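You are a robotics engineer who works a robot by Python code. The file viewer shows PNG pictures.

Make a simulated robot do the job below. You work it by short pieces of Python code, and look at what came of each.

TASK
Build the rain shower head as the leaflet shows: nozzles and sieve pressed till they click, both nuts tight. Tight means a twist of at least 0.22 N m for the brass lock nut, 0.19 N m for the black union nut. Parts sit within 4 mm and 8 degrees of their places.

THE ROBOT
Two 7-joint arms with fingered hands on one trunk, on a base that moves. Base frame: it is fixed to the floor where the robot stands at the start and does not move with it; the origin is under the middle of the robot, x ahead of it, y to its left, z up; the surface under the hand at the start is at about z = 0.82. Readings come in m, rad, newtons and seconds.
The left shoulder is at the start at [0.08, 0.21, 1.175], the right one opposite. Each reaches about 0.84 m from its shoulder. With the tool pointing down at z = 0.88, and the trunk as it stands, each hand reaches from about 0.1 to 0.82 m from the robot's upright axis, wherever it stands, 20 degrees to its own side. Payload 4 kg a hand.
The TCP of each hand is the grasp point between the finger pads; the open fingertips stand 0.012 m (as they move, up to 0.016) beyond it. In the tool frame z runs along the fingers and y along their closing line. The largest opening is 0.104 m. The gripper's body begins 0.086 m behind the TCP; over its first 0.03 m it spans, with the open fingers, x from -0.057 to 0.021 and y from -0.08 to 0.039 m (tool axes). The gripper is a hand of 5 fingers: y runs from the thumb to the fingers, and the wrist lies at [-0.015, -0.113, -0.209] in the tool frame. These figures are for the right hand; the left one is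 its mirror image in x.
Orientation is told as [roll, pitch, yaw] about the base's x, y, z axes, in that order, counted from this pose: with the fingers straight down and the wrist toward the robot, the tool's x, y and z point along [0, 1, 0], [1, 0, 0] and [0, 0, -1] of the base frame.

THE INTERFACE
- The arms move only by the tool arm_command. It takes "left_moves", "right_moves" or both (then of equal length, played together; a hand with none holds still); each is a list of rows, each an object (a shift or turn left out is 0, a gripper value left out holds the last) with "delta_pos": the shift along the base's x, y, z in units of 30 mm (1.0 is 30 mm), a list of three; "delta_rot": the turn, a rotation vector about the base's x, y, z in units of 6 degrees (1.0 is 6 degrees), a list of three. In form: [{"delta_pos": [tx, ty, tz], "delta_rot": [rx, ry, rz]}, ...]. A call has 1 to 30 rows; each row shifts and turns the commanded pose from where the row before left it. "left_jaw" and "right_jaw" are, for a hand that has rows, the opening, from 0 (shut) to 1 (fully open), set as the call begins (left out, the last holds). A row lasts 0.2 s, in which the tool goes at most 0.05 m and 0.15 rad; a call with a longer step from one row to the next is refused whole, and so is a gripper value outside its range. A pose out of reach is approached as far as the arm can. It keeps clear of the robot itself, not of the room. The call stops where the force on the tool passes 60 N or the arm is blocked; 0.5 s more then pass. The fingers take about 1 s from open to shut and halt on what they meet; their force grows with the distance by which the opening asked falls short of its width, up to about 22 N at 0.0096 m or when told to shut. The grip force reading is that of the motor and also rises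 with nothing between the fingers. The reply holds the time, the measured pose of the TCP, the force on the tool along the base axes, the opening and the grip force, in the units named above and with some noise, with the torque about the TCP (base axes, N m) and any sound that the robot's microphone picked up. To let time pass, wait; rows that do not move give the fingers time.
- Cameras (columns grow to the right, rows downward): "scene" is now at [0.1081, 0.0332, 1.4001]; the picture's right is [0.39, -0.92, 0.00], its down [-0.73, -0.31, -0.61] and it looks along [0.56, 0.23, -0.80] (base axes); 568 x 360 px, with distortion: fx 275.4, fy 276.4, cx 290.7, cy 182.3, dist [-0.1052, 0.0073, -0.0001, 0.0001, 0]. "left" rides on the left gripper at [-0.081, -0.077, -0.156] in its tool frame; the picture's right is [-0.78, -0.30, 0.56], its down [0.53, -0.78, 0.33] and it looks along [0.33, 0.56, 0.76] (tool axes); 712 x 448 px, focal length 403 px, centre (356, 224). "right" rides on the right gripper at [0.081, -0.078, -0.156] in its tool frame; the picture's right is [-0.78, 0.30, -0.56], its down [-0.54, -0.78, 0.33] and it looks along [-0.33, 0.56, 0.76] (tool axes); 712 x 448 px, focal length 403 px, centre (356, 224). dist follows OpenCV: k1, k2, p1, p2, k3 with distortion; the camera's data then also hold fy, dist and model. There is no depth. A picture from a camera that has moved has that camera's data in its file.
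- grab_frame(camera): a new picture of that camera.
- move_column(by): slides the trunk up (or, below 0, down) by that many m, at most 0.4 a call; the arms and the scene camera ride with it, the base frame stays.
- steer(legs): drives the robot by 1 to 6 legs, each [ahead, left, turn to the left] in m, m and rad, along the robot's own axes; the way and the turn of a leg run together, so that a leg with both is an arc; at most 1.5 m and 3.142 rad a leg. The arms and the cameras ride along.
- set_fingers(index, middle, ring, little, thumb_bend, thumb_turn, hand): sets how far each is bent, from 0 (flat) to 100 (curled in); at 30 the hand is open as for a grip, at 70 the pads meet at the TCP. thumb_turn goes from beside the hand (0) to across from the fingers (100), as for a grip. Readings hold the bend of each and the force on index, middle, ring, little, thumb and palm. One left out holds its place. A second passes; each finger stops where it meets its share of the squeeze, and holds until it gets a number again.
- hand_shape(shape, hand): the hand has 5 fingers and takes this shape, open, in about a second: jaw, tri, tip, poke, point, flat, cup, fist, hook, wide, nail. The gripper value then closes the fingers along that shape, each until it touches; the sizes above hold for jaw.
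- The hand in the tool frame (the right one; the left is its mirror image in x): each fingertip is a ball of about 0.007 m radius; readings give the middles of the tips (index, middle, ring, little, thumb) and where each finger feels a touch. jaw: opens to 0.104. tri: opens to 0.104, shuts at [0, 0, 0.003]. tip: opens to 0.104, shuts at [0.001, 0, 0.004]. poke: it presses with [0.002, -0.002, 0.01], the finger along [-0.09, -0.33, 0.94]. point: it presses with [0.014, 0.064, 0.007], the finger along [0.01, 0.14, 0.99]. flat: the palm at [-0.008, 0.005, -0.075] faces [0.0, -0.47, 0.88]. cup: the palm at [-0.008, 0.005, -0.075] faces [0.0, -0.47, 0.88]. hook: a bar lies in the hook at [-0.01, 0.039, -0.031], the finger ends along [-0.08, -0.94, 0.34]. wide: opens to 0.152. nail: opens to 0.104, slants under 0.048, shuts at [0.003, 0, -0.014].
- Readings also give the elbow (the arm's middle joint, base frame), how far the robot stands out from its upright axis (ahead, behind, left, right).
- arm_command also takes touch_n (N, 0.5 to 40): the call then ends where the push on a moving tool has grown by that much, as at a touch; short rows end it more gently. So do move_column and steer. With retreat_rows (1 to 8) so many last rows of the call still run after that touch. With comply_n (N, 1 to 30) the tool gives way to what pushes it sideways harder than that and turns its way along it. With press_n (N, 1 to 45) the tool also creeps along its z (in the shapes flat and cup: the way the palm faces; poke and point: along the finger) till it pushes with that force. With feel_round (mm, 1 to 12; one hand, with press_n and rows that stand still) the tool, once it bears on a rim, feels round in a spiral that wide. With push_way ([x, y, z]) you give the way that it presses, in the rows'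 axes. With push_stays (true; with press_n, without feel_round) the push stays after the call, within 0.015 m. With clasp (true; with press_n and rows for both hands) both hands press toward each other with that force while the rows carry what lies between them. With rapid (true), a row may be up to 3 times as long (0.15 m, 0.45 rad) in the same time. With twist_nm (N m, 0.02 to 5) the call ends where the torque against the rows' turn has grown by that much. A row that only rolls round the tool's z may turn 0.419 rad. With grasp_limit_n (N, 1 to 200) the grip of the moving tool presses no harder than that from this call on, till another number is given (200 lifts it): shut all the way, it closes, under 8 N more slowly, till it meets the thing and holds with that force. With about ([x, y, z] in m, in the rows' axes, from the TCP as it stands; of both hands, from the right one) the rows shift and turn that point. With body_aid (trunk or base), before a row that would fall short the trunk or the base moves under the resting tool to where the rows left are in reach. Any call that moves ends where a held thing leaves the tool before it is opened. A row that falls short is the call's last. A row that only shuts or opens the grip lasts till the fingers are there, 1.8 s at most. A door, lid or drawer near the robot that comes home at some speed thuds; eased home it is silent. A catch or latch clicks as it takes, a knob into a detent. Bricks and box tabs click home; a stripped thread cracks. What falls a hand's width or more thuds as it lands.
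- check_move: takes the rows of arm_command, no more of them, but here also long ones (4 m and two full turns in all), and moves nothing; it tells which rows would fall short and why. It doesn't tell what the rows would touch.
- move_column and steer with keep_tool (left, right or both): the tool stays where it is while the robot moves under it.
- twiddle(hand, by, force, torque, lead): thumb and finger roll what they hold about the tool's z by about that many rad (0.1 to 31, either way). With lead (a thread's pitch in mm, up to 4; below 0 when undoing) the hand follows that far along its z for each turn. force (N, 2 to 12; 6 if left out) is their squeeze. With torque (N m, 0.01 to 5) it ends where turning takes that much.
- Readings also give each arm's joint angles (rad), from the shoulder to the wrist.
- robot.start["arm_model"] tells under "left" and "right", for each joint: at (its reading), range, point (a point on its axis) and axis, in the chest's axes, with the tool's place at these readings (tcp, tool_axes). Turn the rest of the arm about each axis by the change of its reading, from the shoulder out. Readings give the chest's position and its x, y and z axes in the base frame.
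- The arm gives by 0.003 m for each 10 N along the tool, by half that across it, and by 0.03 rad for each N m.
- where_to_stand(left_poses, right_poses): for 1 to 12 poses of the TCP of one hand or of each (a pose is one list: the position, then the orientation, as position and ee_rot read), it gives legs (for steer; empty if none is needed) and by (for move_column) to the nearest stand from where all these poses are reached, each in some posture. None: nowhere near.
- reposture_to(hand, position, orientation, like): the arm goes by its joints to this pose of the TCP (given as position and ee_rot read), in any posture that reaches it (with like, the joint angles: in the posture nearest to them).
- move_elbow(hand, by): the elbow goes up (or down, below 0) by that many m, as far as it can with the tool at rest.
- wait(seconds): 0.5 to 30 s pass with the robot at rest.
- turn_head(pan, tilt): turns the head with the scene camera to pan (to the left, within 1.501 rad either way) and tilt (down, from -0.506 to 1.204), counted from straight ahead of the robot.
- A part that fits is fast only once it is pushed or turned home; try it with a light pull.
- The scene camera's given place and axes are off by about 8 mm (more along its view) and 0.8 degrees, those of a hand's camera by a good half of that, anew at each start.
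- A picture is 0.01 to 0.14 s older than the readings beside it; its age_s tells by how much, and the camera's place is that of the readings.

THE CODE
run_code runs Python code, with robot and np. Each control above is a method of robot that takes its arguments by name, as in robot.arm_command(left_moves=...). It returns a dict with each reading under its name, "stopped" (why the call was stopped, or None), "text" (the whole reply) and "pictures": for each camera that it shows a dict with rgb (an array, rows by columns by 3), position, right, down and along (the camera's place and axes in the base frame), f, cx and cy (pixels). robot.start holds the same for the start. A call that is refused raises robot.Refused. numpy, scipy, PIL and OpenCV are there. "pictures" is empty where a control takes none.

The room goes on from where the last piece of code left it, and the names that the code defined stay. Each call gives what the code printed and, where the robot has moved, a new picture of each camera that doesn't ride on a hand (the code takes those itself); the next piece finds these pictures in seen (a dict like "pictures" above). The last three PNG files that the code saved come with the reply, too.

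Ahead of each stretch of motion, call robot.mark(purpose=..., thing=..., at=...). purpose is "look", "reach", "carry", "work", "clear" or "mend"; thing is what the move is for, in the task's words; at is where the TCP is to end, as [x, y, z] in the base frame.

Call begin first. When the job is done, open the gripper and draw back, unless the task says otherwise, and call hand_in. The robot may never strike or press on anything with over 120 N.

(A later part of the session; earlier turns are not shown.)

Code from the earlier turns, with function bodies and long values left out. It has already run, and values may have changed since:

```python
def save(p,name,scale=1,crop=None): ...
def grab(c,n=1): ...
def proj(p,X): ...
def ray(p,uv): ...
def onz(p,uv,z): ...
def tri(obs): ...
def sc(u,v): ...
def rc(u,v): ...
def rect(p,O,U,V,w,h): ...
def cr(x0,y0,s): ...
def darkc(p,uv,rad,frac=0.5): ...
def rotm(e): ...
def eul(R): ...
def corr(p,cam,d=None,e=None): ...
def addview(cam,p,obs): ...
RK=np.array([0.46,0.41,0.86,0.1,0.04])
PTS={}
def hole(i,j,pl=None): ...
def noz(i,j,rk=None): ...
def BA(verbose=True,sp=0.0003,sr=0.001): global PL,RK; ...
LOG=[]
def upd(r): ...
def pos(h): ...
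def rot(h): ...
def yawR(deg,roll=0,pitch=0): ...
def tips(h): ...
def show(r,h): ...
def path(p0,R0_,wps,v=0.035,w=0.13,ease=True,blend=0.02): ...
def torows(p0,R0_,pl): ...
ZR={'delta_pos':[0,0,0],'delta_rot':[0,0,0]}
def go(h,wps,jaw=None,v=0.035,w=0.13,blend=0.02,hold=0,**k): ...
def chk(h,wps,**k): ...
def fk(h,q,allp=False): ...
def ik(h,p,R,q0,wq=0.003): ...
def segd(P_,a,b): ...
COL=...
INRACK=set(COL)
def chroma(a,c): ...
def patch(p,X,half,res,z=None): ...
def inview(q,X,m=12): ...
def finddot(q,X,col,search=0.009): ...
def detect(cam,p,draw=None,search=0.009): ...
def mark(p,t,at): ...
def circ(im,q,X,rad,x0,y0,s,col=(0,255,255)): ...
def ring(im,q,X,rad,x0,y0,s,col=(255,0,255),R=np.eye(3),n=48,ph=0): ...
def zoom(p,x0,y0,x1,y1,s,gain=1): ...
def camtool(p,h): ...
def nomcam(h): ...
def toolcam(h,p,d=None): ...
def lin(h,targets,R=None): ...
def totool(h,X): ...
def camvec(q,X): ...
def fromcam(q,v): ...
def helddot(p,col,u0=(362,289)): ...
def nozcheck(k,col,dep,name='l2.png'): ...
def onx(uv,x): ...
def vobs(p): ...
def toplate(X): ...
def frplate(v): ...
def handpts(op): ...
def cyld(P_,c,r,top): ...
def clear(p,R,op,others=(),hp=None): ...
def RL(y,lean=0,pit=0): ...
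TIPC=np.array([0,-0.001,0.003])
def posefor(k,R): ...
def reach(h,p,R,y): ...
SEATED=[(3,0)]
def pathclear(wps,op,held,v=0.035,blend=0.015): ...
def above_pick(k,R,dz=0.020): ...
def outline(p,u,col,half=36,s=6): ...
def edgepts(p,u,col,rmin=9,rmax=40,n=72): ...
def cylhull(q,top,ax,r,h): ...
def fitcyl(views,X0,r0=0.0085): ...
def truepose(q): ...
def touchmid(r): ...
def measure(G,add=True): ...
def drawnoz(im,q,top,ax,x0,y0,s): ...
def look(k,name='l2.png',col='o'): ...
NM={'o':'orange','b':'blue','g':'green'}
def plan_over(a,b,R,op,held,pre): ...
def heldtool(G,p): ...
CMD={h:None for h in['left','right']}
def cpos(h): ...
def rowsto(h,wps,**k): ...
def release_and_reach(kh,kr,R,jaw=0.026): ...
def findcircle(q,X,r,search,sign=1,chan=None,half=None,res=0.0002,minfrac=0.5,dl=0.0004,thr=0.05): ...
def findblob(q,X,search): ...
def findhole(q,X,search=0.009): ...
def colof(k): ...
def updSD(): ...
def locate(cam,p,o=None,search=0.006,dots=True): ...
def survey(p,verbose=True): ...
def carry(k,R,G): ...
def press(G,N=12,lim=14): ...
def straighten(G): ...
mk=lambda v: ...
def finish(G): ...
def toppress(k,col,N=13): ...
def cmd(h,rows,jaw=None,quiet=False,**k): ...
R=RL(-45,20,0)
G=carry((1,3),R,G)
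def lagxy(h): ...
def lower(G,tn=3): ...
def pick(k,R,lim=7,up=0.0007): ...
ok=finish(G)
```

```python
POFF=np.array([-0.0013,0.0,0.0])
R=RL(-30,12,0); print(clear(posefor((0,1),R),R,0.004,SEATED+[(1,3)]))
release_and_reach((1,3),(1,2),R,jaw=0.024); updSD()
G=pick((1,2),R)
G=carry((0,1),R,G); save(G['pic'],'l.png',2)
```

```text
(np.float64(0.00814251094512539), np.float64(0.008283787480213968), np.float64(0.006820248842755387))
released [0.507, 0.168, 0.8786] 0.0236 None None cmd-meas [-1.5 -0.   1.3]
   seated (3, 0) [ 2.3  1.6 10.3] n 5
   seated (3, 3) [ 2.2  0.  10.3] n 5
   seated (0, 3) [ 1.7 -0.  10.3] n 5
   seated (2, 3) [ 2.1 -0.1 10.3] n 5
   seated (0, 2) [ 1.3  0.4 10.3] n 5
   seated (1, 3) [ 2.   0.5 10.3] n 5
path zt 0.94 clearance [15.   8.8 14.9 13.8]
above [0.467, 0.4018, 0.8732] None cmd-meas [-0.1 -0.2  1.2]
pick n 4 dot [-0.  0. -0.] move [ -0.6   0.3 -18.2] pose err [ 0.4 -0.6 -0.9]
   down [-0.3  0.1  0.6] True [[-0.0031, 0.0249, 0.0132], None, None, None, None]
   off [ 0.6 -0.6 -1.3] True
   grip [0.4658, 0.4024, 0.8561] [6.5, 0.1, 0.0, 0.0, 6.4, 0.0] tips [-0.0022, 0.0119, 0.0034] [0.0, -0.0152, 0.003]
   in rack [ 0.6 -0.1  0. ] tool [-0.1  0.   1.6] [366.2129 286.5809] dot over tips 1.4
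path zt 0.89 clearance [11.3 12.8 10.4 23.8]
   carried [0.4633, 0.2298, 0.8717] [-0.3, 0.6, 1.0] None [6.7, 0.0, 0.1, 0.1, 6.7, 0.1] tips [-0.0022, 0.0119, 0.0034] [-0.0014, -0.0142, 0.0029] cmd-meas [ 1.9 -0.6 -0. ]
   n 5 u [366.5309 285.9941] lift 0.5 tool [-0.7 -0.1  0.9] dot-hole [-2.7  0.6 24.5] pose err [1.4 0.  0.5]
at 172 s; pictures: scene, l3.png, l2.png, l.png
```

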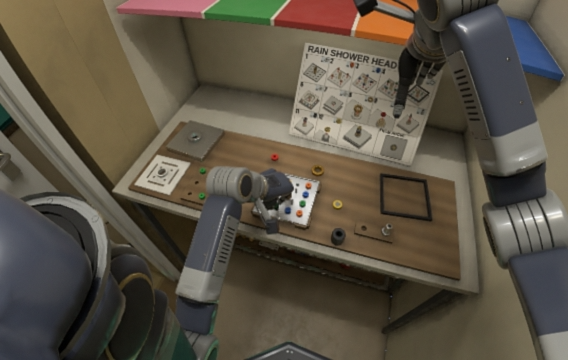

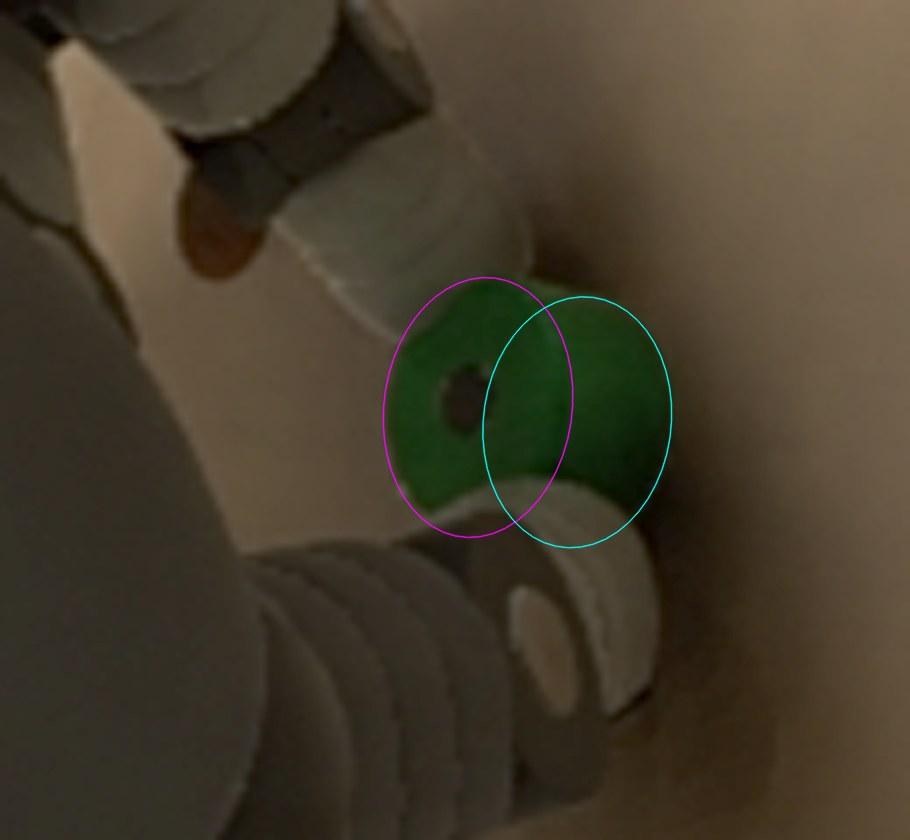

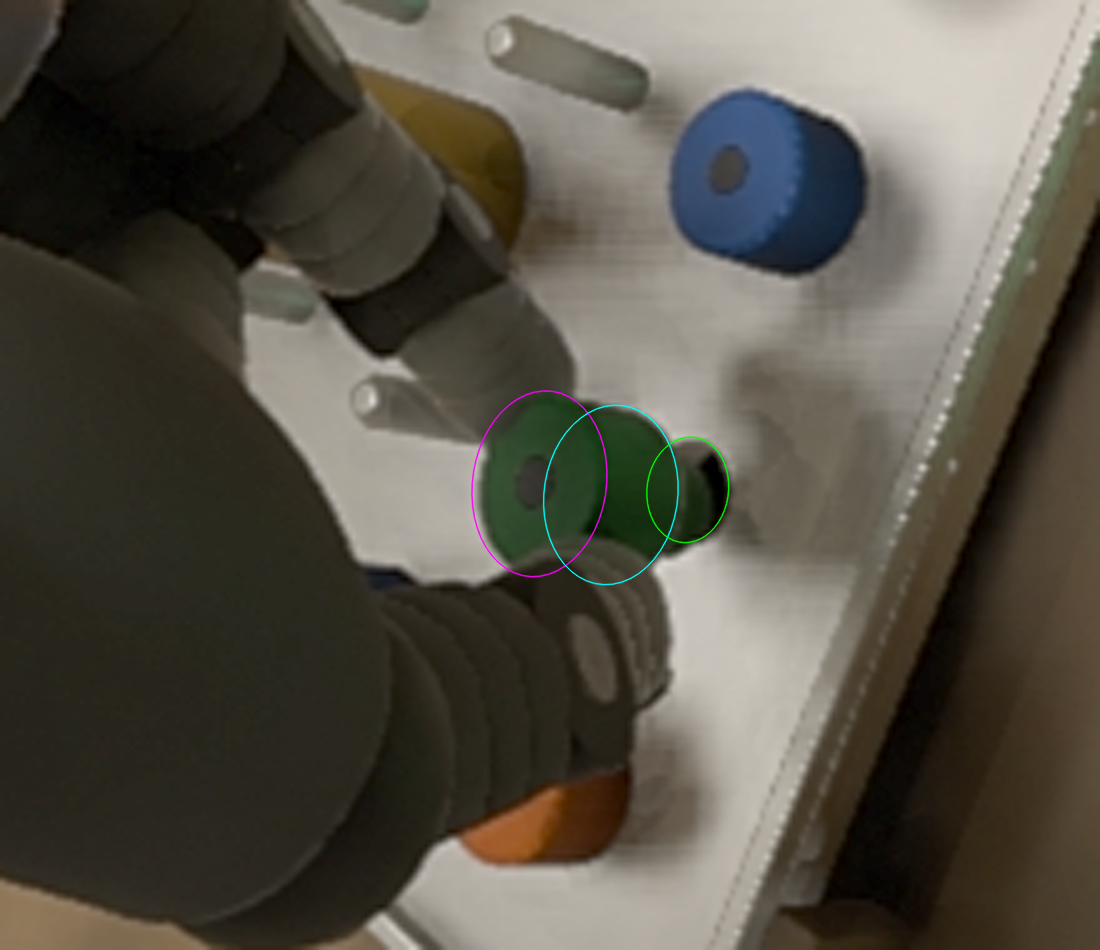

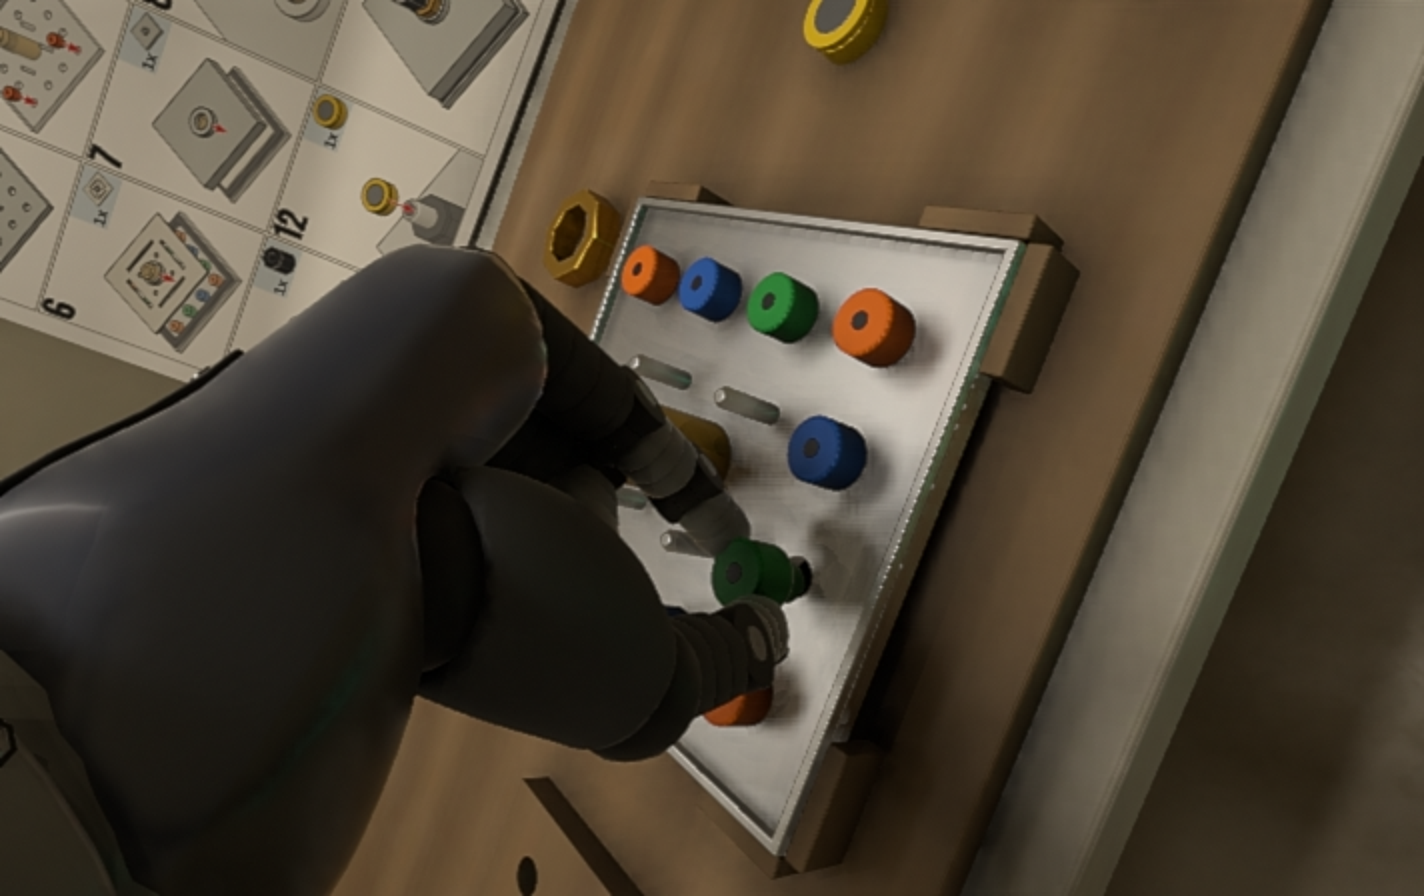

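```python
ok=finish(G); print(ok)
```

```text
n 5 u [366.4878 286.0884] lift 0.5 tool [-0.6 -0.2  0.9] dot-hole [-1.2  0.5 22.9] pose err [ 0.4 -0.2 -0.4]
   from seat [1.4 0.9 7.6] True [7.2, 0.1, 0.0, 0.0, 7.2, 0.0]
   n 5 u [366.681  287.1512] lift 0.3 tool [-0.4 -0.5  1.2] dot-hole [ 0.8  0.8 15.8] pose err [ 0.4 -0.9 -2.2]
   >>> heard snap
   pressed [0.4662, 0.2292, 0.8584] [-0.2, 1.2, 11.3] None [15.7, 0.0, 0.1, 0.0, 19.2, 0.1] HEARD snap
   n 5 u [363.5752 286.9946] lift 0.8 tool [1.  0.3 1. ] dot-hole [1.8 0.6 9.6] pose err [ 1.8 -0.6 -1.3]
True
at 175 s; pictures: scene, l2.png
```

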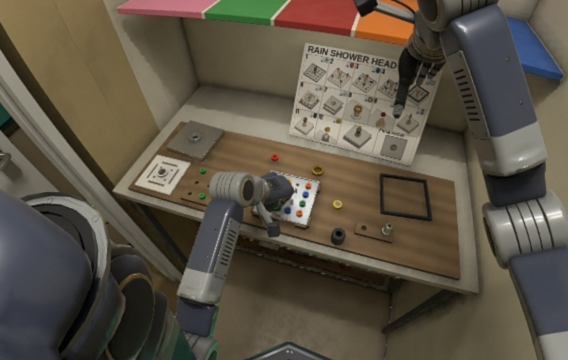

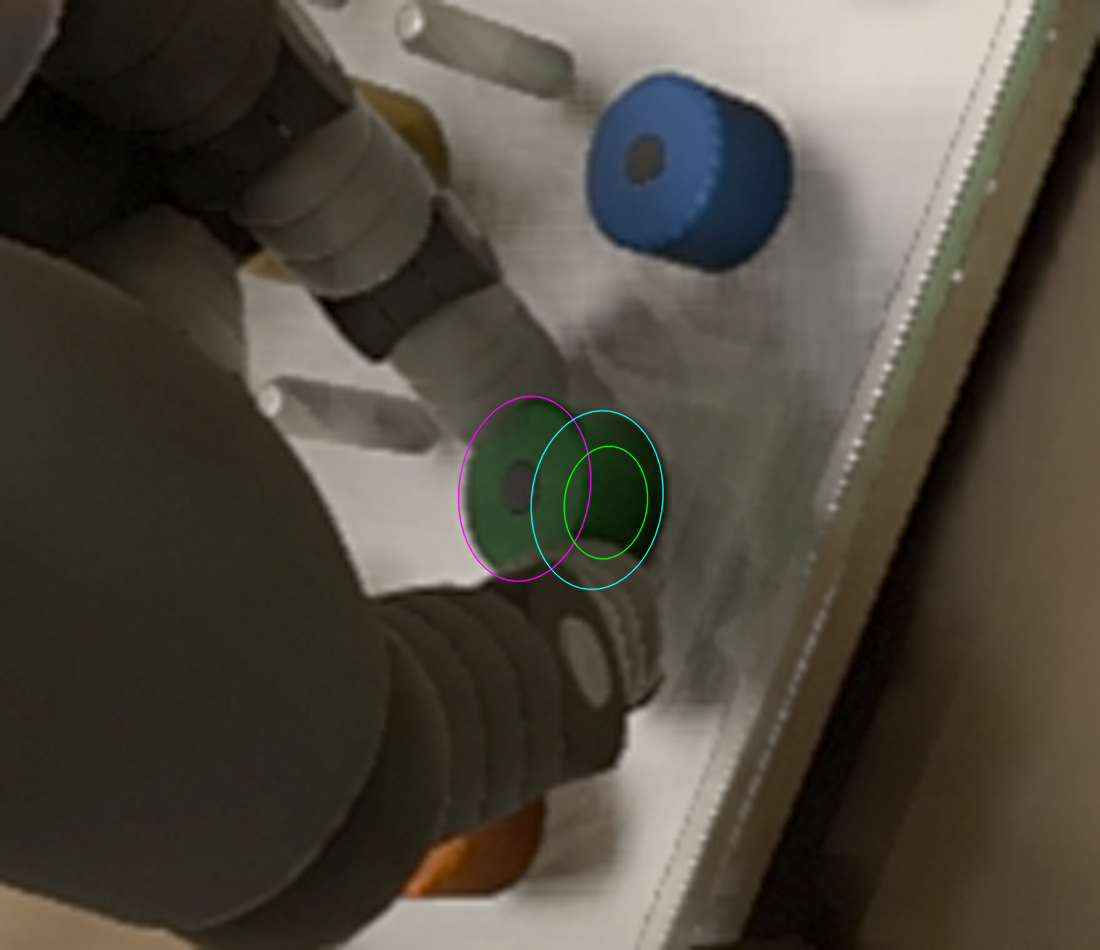

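```python
POFF=np.array([-0.0008,0.0,0.0])
R=RL(-37,0,0); print(clear(posefor((2,0),R),R,0.004,SEATED+[(0,1)]))
release_and_reach((0,1),(0,1),R,jaw=0.024); updSD()
G=pick((0,1),R)
G=carry((2,0),R,G); save(G['pic'],'l.png',2)
```

```text
(np.float64(0.015911515985460915), np.float64(0.005233140782371099), np.float64(0.005351846814364358))
released [0.4651, 0.2297, 0.8769] 0.0229 None None cmd-meas [ 1.6 -1.   1.7]
   seated (3, 3) [ 2.3 -0.2 10.3] n 5
   seated (0, 3) [ 1.6 -0.4 10.3] n 5
   seated (2, 3) [ 2.2 -0.2 10.3] n 5
   seated (0, 2) [ 1.4  0.3 10.3] n 5
   seated (1, 3) [ 2.1  0.1 10.3] n 5
   seated (0, 1) [ 1.   0.4 10.3] n 5
path zt 0.89 clearance [ 9.2 12.8 11.4 14. ]
above [0.421, 0.4382, 0.876] None cmd-meas [-0.2  0.7 -0.7]
pick n 2 dot [-0. -0. -0.] move [ -0.6   1.4 -19.8] pose err [ 0.3 -0.5 -2. ]
   down [ 1.1  2.3 -2.3] True [[-0.0032, 0.025, 0.0113], None, None, None, None]
   off [-0.  -0.8 -1.1] True
   grip [0.42, 0.4396, 0.856] [4.3, 0.0, 0.0, 0.0, 3.3, 0.0] tips [-0.0003, 0.0136, 0.0043] [0.0007, -0.0146, 0.0027]
   in rack [ 0.8 -0.6  0. ] tool [-0.9 -0.5  0.6] [366.7988 286.2653] dot over tips 2.4
path zt 0.89 clearance [18.8  9.1 10.  60.7]
   carried [0.5325, 0.2706, 0.8718] [0.1, 0.8, 0.4] None [3.2, 0.1, 0.1, 0.1, 3.2, 0.1] tips [-0.0009, 0.0132, 0.0046] [0.0007, -0.0146, 0.0027] cmd-meas [0. 0. 0.]
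   n 11 u [366.9288 285.6156] lift 0.5 tool [-1.3 -0.5  0.1] dot-hole [ 4.7  2.1 23.1] pose err [ 0.5 -0.1 -1.8]
at 185 s; pictures: scene, l3.png, l2.png, l.png
```

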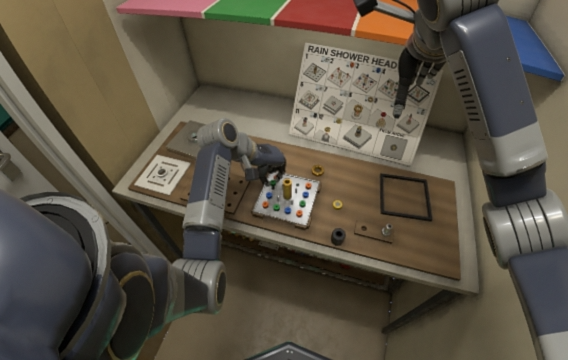

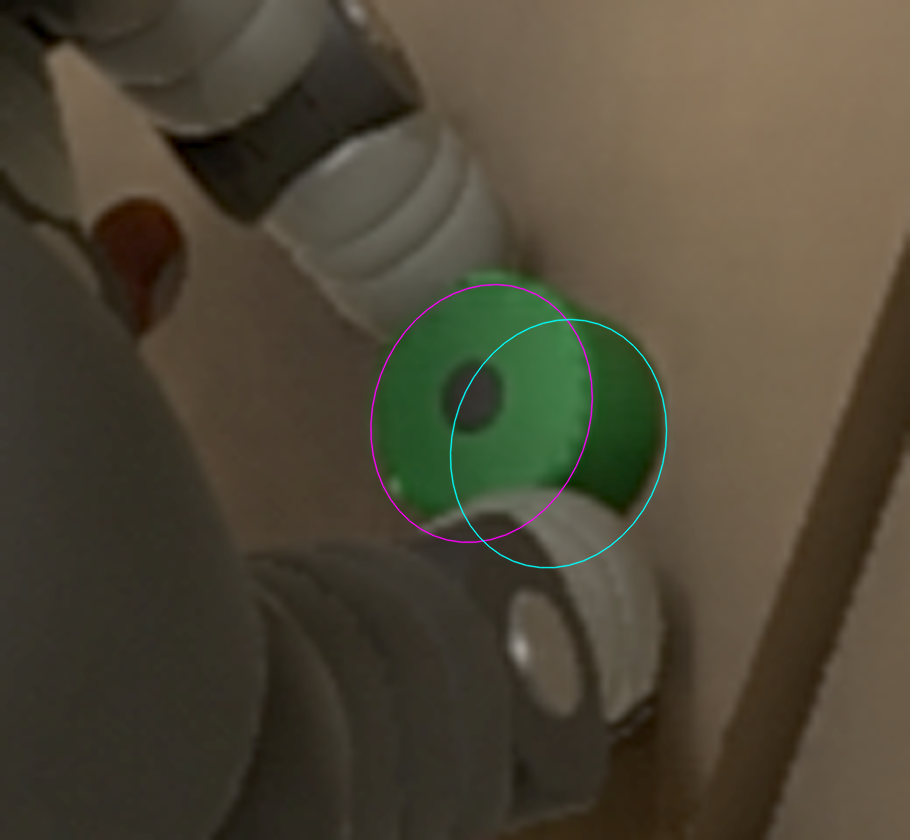

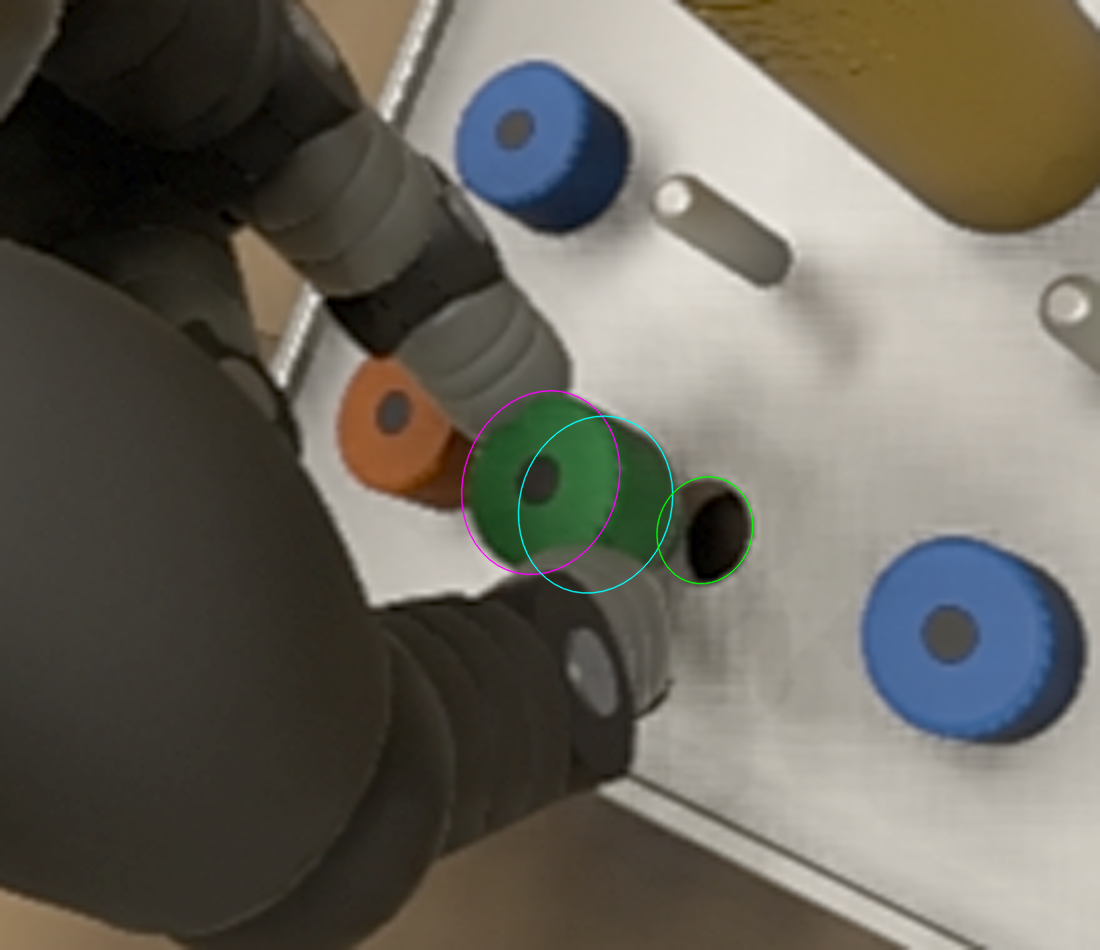

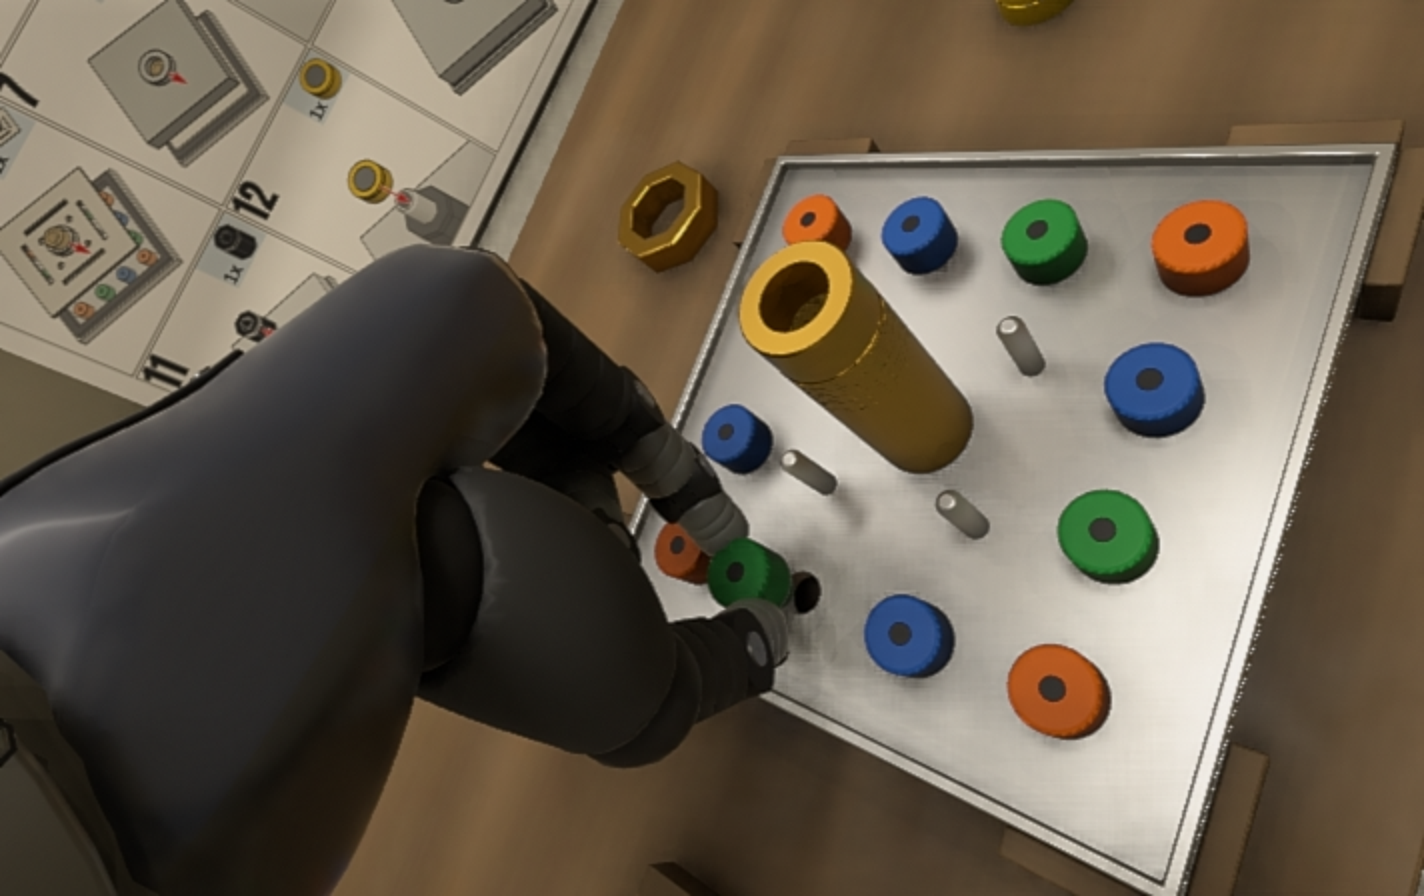

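```python
CMD['left']=pos('left')-np.array([0.0025,0.001,0])
ok=finish(G); print(ok)
```

```text
n 10 u [367.1052 285.5643] lift 0.5 tool [-1.4 -0.5  0.1] dot-hole [ 0.2  1.  22.2] pose err [ 1.1  1.  -1. ]
   from seat [-0.1 -0.5  6.4] True [4.4, 0.0, 0.1, 0.0, 4.5, 0.1]
   n 8 u [368.3202 285.0524] lift 0.4 tool [-2.  -0.6  0.2] dot-hole [-1.6 -1.4 17.5] pose err [ 0.1  0.2 -0.1]
   straightened [-1.3, 0.0, 1.3]
   n 10 u [367.4692 285.7397] lift 0.4 tool [-1.5 -0.6  0.2] dot-hole [-0.7 -0.7 16.6] pose err [-0.2 -0.1  0. ]
   pressed [0.5283, 0.2672, 0.8574] [1.0, 0.9, 9.8] None [19.2, 0.1, 0.1, 0.0, 14.2, 0.0] HEARD None
   n 8 u [365.8972 284.4624] lift 0.8 tool [-1.2  0.2 -0.2] dot-hole [ 1.2 -0.1 11.1] pose err [0.6 1.3 0.2]
False
at 189 s; pictures: scene, l2.png
```

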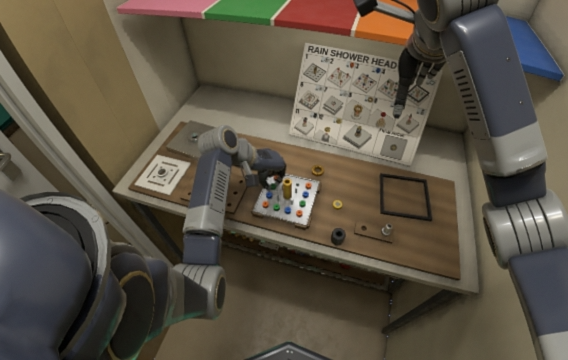

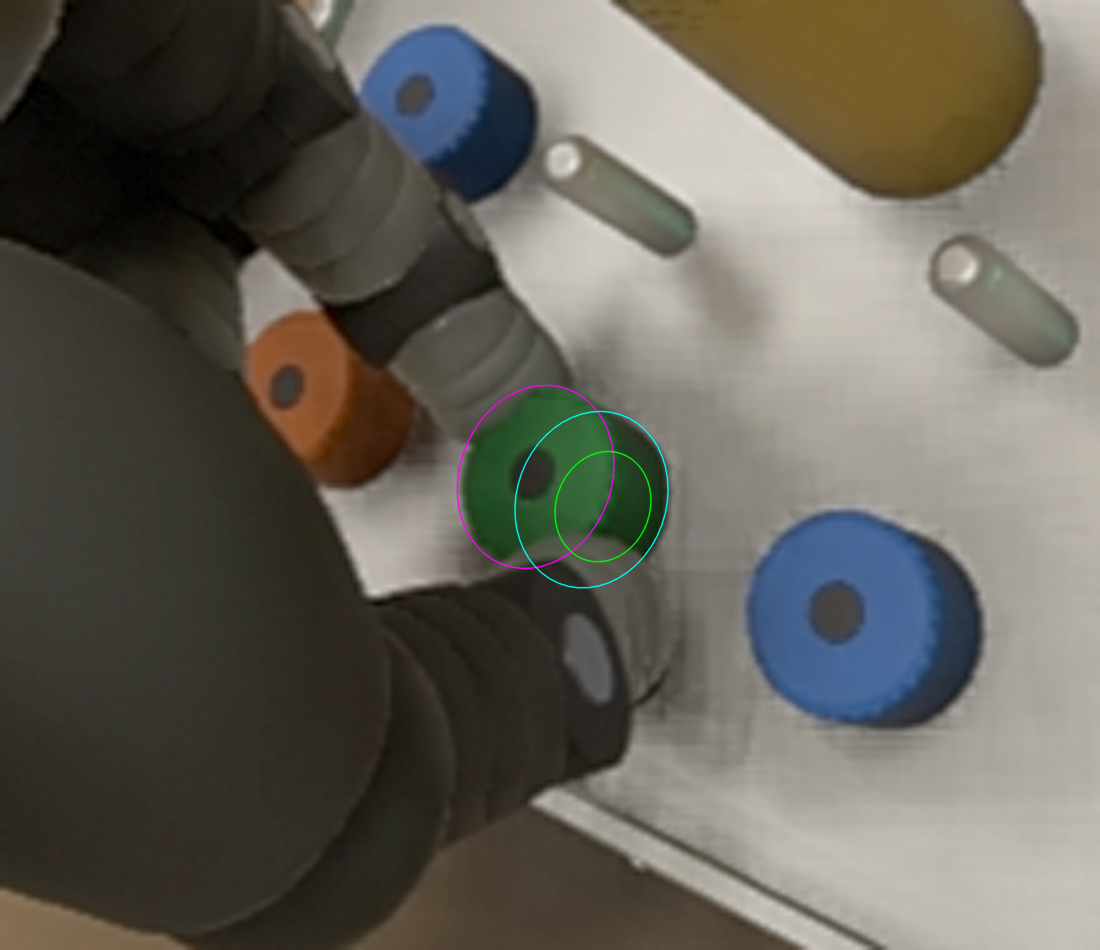

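```python
ok=toppress((2,0),'g'); print(sum('heard: snap' in t for t in LOG))
```

```text
[0.528, 0.2672, 0.8714]
dot [ 1.1  0.3 11.2]
move [-0.6  2.7  0.1]
[0.5268, 0.2693, 0.873] [-0.0008, 0.0061, 0.0049] [-0.0002, -0.0073, 0.0032] [0.1, 0.1, 0.0, 0.0, 0.0, 0.1]
   >>> heard snap
top press [0.53, 0.2707, 0.8679] [2.3, 1.5, 13.4] [[-0.0046, 0.0038, 0.0079], None, None, None, None] HEARD snap
11
at 195 s; pictures: scene, l2.png
```

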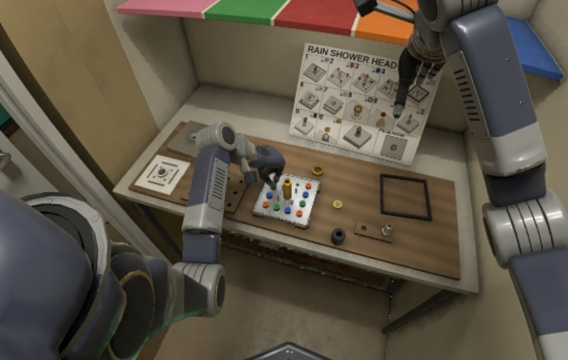

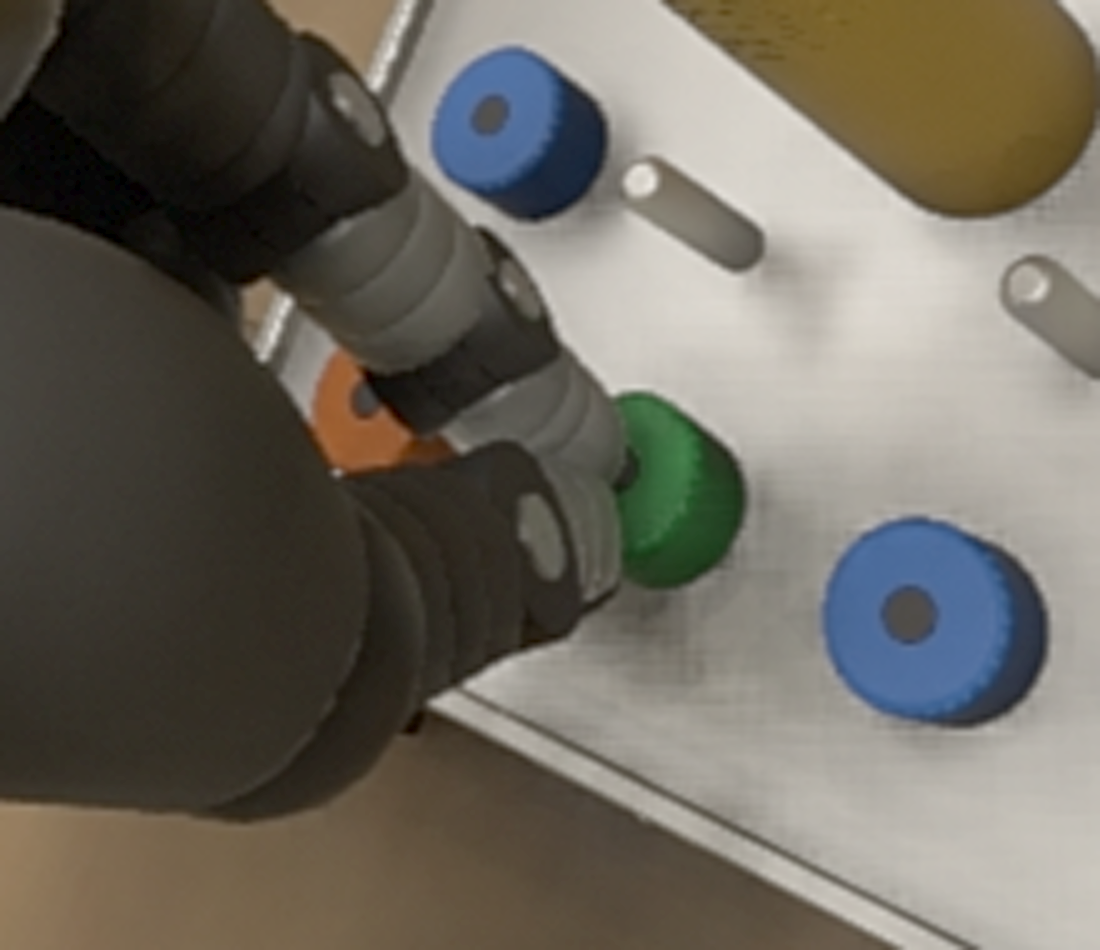

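```python
def cmd2(rl,rr,jl=None,jr=None,**k):
    n=max(len(rl),len(rr)); rl=rl+[ZR]*(n-len(rl)); rr=rr+[ZR]*(n-len(rr))
    a=dict(left_moves=rl,right_moves=rr)
    if jl is not None: a['left_jaw']=float(np.clip(jl/0.104,0,1))
    if jr is not None: a['right_jaw']=float(np.clip(jr/0.104,0,1))
    c={h:cpos(h) for h in CMD}; r=upd(robot.arm_command(**a,**k))
    for h,rows in [('left',rl),('right',rr)]:
        x=c[h]+0.03*np.array([w['delta_pos'] for w in rows]).sum(0)
        CMD[h]=pos(h) if r['stopped'] or np.linalg.norm(x-pos(h))>0.006 else x+0.3*(pos(h)-x)
        print(h,r[h+'_position'],r[h+'_ee_rot'],r[h+'_wrist_force'],'lag',np.round((CMD[h]-pos(h))*1e3,1))
    if r['stopped'] or r.get('heard'): print('STOP',r['stopped'],r.get('heard'))
    return r
def fitrows(h,wps,n,**k):
    for v in np.arange(0.008,0.049,0.001):
        rows=rowsto(h,wps,v=v,w=min(0.14,v*3.6),**k)
        if len(rows)<=n: break
    return rows
R=RL(45,20,0); print(clear(posefor((3,2),R),R,0.004,SEATED+[(2,0)]))
release_and_reach((2,0),None,R,jaw=None); updSD()
A=above_pick((2,0),R); wps=plan_over(pos('left'),A,R,0.008,False,[])
rl=rowsto('left',wps,v=0.04,blend=0.014)
rr=fitrows('right',[(np.array([0.57,-0.115,0.985]),yawR(11.5))],len(rl))
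print(robot.check_move(left_moves=rl+[ZR]*(len(rr)-len(rl)),right_moves=rr+[ZR]*(len(rl)-len(rr)))['text'][:300])
mark('reach','green nozzle',above_pick((2,0),R,0))
r=cmd2(rl,rr,jl=0.032)
Lw=grab('left',3); save(Lw,'l.png',2); R1=grab('right',4); save(R1,'r.png',2)
```

```text
(np.float64(0.01193837215671147), np.float64(0.005528166623731819), np.float64(0.005140642932132147))
released [0.5278, 0.2692, 0.8883] 0.0 None None cmd-meas [1.  1.4 0.4]
   seated (0, 0) [ 0.6  0.2 10.3] n 9
   seated (3, 3) [ 1.7 -0.6 10.3] n 9
   seated (0, 3) [ 0.9 -0.7 10.3] n 9
   seated (1, 0) [ 0.3  1.  10.3] n 9
   seated (3, 1) [ 0.9 -0.1 10.3] n 9
   seated (2, 3) [ 1.8 -0.5 10.3] n 9
   seated (0, 2) [ 1.1  0.1 10.3] n 9
   seated (1, 3) [ 1.5 -0.3 10.3] n 9
   seated (0, 1) [ 0.8  0.1 10.3] n 9
   seated (2, 0) [ 1.6 -0.8 10.3] n 9
path zt 0.89 clearance [24.6 18.3 20.  13.7]
every row is in reach
left fingertips at the last pose, as now bent (base frame): [[0.504, 0.491, 0.87], [0.507, 0.48, 0.933], [0.496, 0.488, 0.945], [0.488, 0.493, 0.954], [0.495, 0.488, 0.872]]
right fingertips at the last pose, as now bent (base frame): [[0.625, -0.099, 0.983], [0.629, -0.115, 0.
left [0.5, 0.4894, 0.8746] [0.349, -0.001, 0.781] [-0.1, 0.3, 0.1] lag [0.2 0.9 0.1]
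right [0.5701, -0.1162, 0.9846] [-0.001, 0.004, 0.202] [-0.3, -0.2, 1.2] lag [-0.1  0.8  0.3]
at 199 s; pictures: scene, l.png, r.png
```

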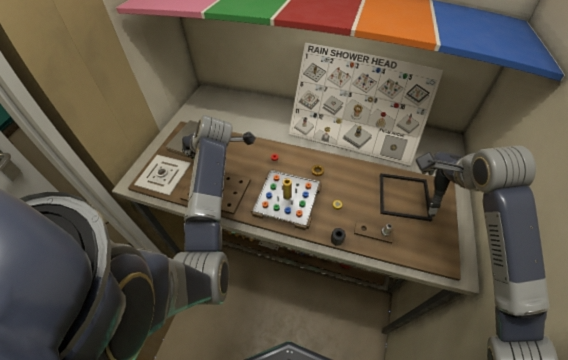

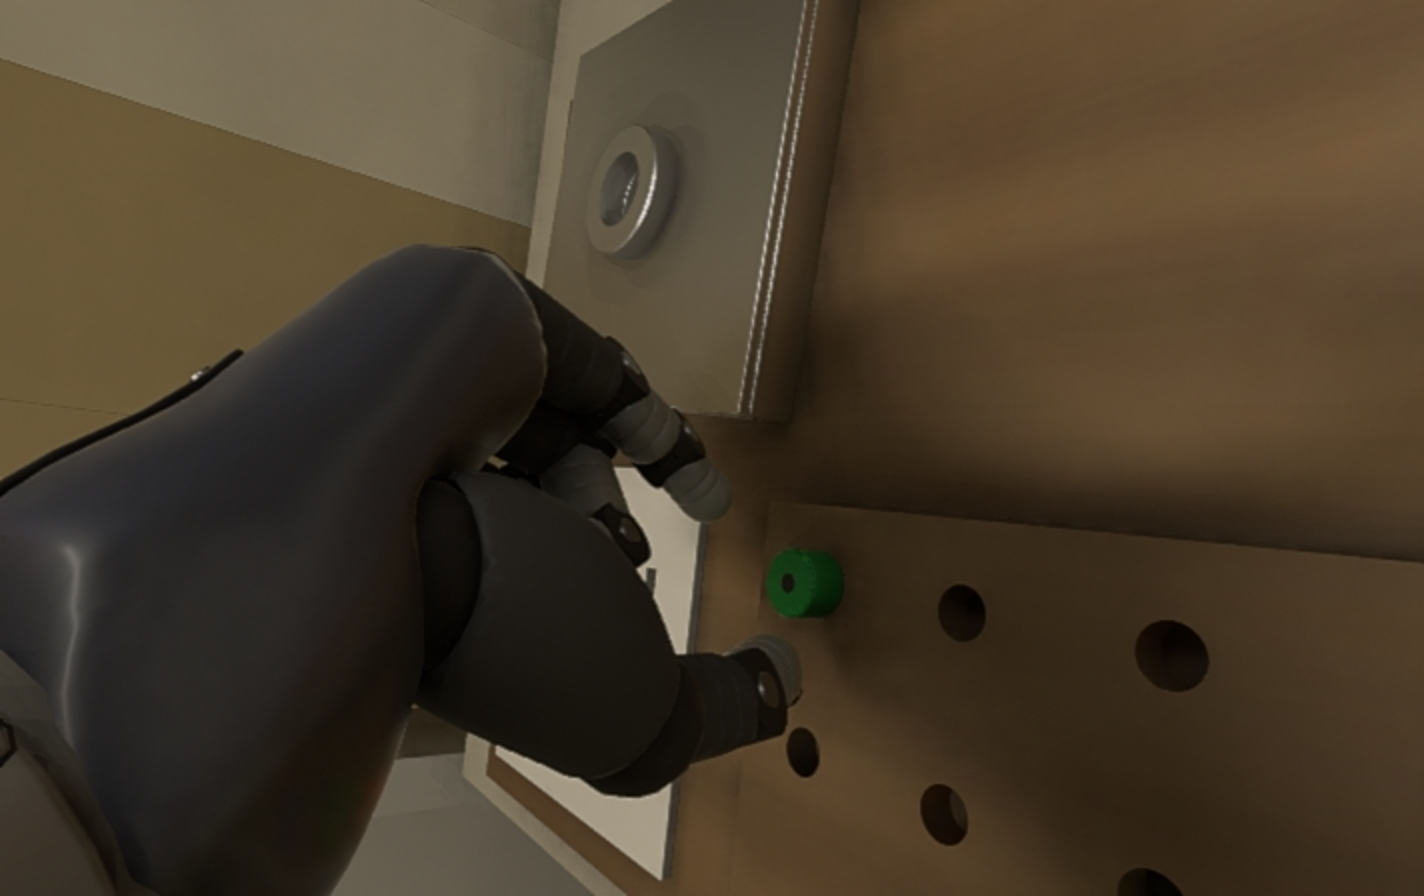

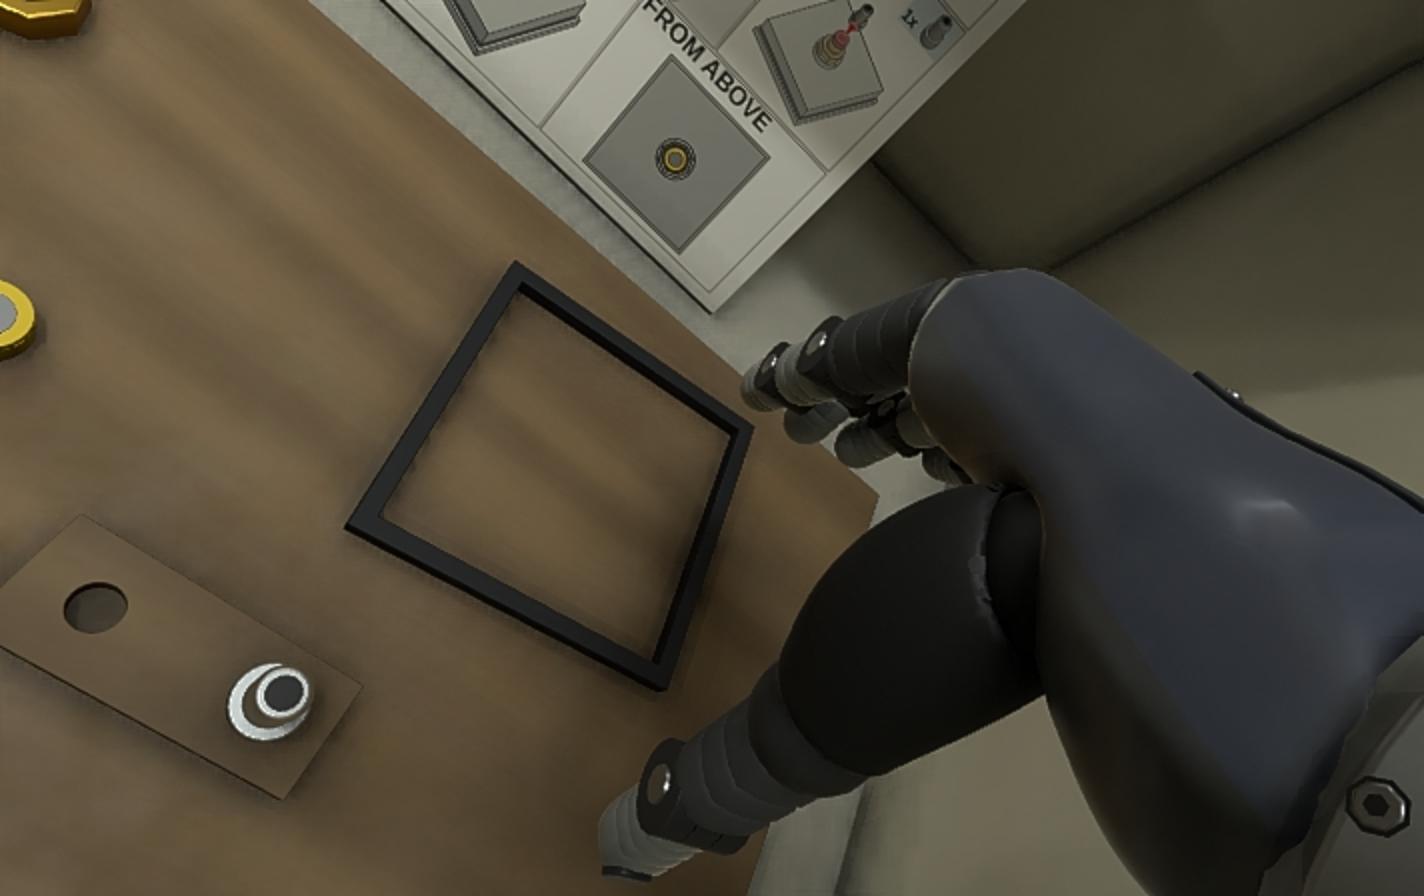

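```python
_detect=detect
def detect(cam,p,draw=None,search=0.009):
    o=_detect(cam,p,draw,search); q=corr(p,cam)
    if np.linalg.norm((q['position']+0.19*q['along']-RK[:3])[:2])<0.12:
        for k in COL:
            if k in INRACK or k==(2,0): continue
            X=noz(*k)-[0,0,0.0103]
            if not inview(q,X,22): continue
            f=findcircle(q,X,0.00575,0.004,minfrac=0.7)
            if f: n='rk%d%d'%k; PTS[n]=X; o[n]=f[0]
    return o
q,n,e=locate('left',Lw); print(n,e)
G=pick((2,0),R)
G=carry((3,2),R,G); save(G['pic'],'l.png',2)
```

```text
5 [-0.0007  0.0012  0.0017 -0.0003  0.0012  0.0015]
pick n 5 dot [-0.2  0.7 -0. ] move [ -0.7   1.6 -20.7] pose err [0.8 0.4 0.1]
   down [0.1 0.3 1.6] True None
   off [ 0.1  1.9 -1.5] True
   grip [0.5012, 0.4924, 0.8559] [2.5, 0.0, 0.0, 0.1, 2.0, 0.1] tips [-0.0007, 0.0118, 0.0036] [-0.0006, -0.0173, 0.0036]
   in rack [-0.4 -0.1  0. ] tool [ 0.4 -1.6  2.6] [367.6732 290.5482] dot over tips 0.5
path zt 0.9 clearance [   6.1    7.5   12.2 1000. ]
   carried [0.5668, 0.2074, 0.8707] [0.2, 0.1, 0.6] None [6.5, 0.0, 0.0, 0.0, 6.6, 0.1] tips [-0.0018, 0.0112, 0.005] [-0.0033, -0.0156, 0.0033] cmd-meas [0.1 0.6 1.2]
   n 3 u [369.2837 287.04  ] lift 0.6 tool [-1.6 -1.1  1.3] dot-hole [ 3.1 -1.3 21.7] pose err [ 2.2  0.4 -0.5]
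at 206 s; pictures: scene, l3.png, l2.png, l.png
```

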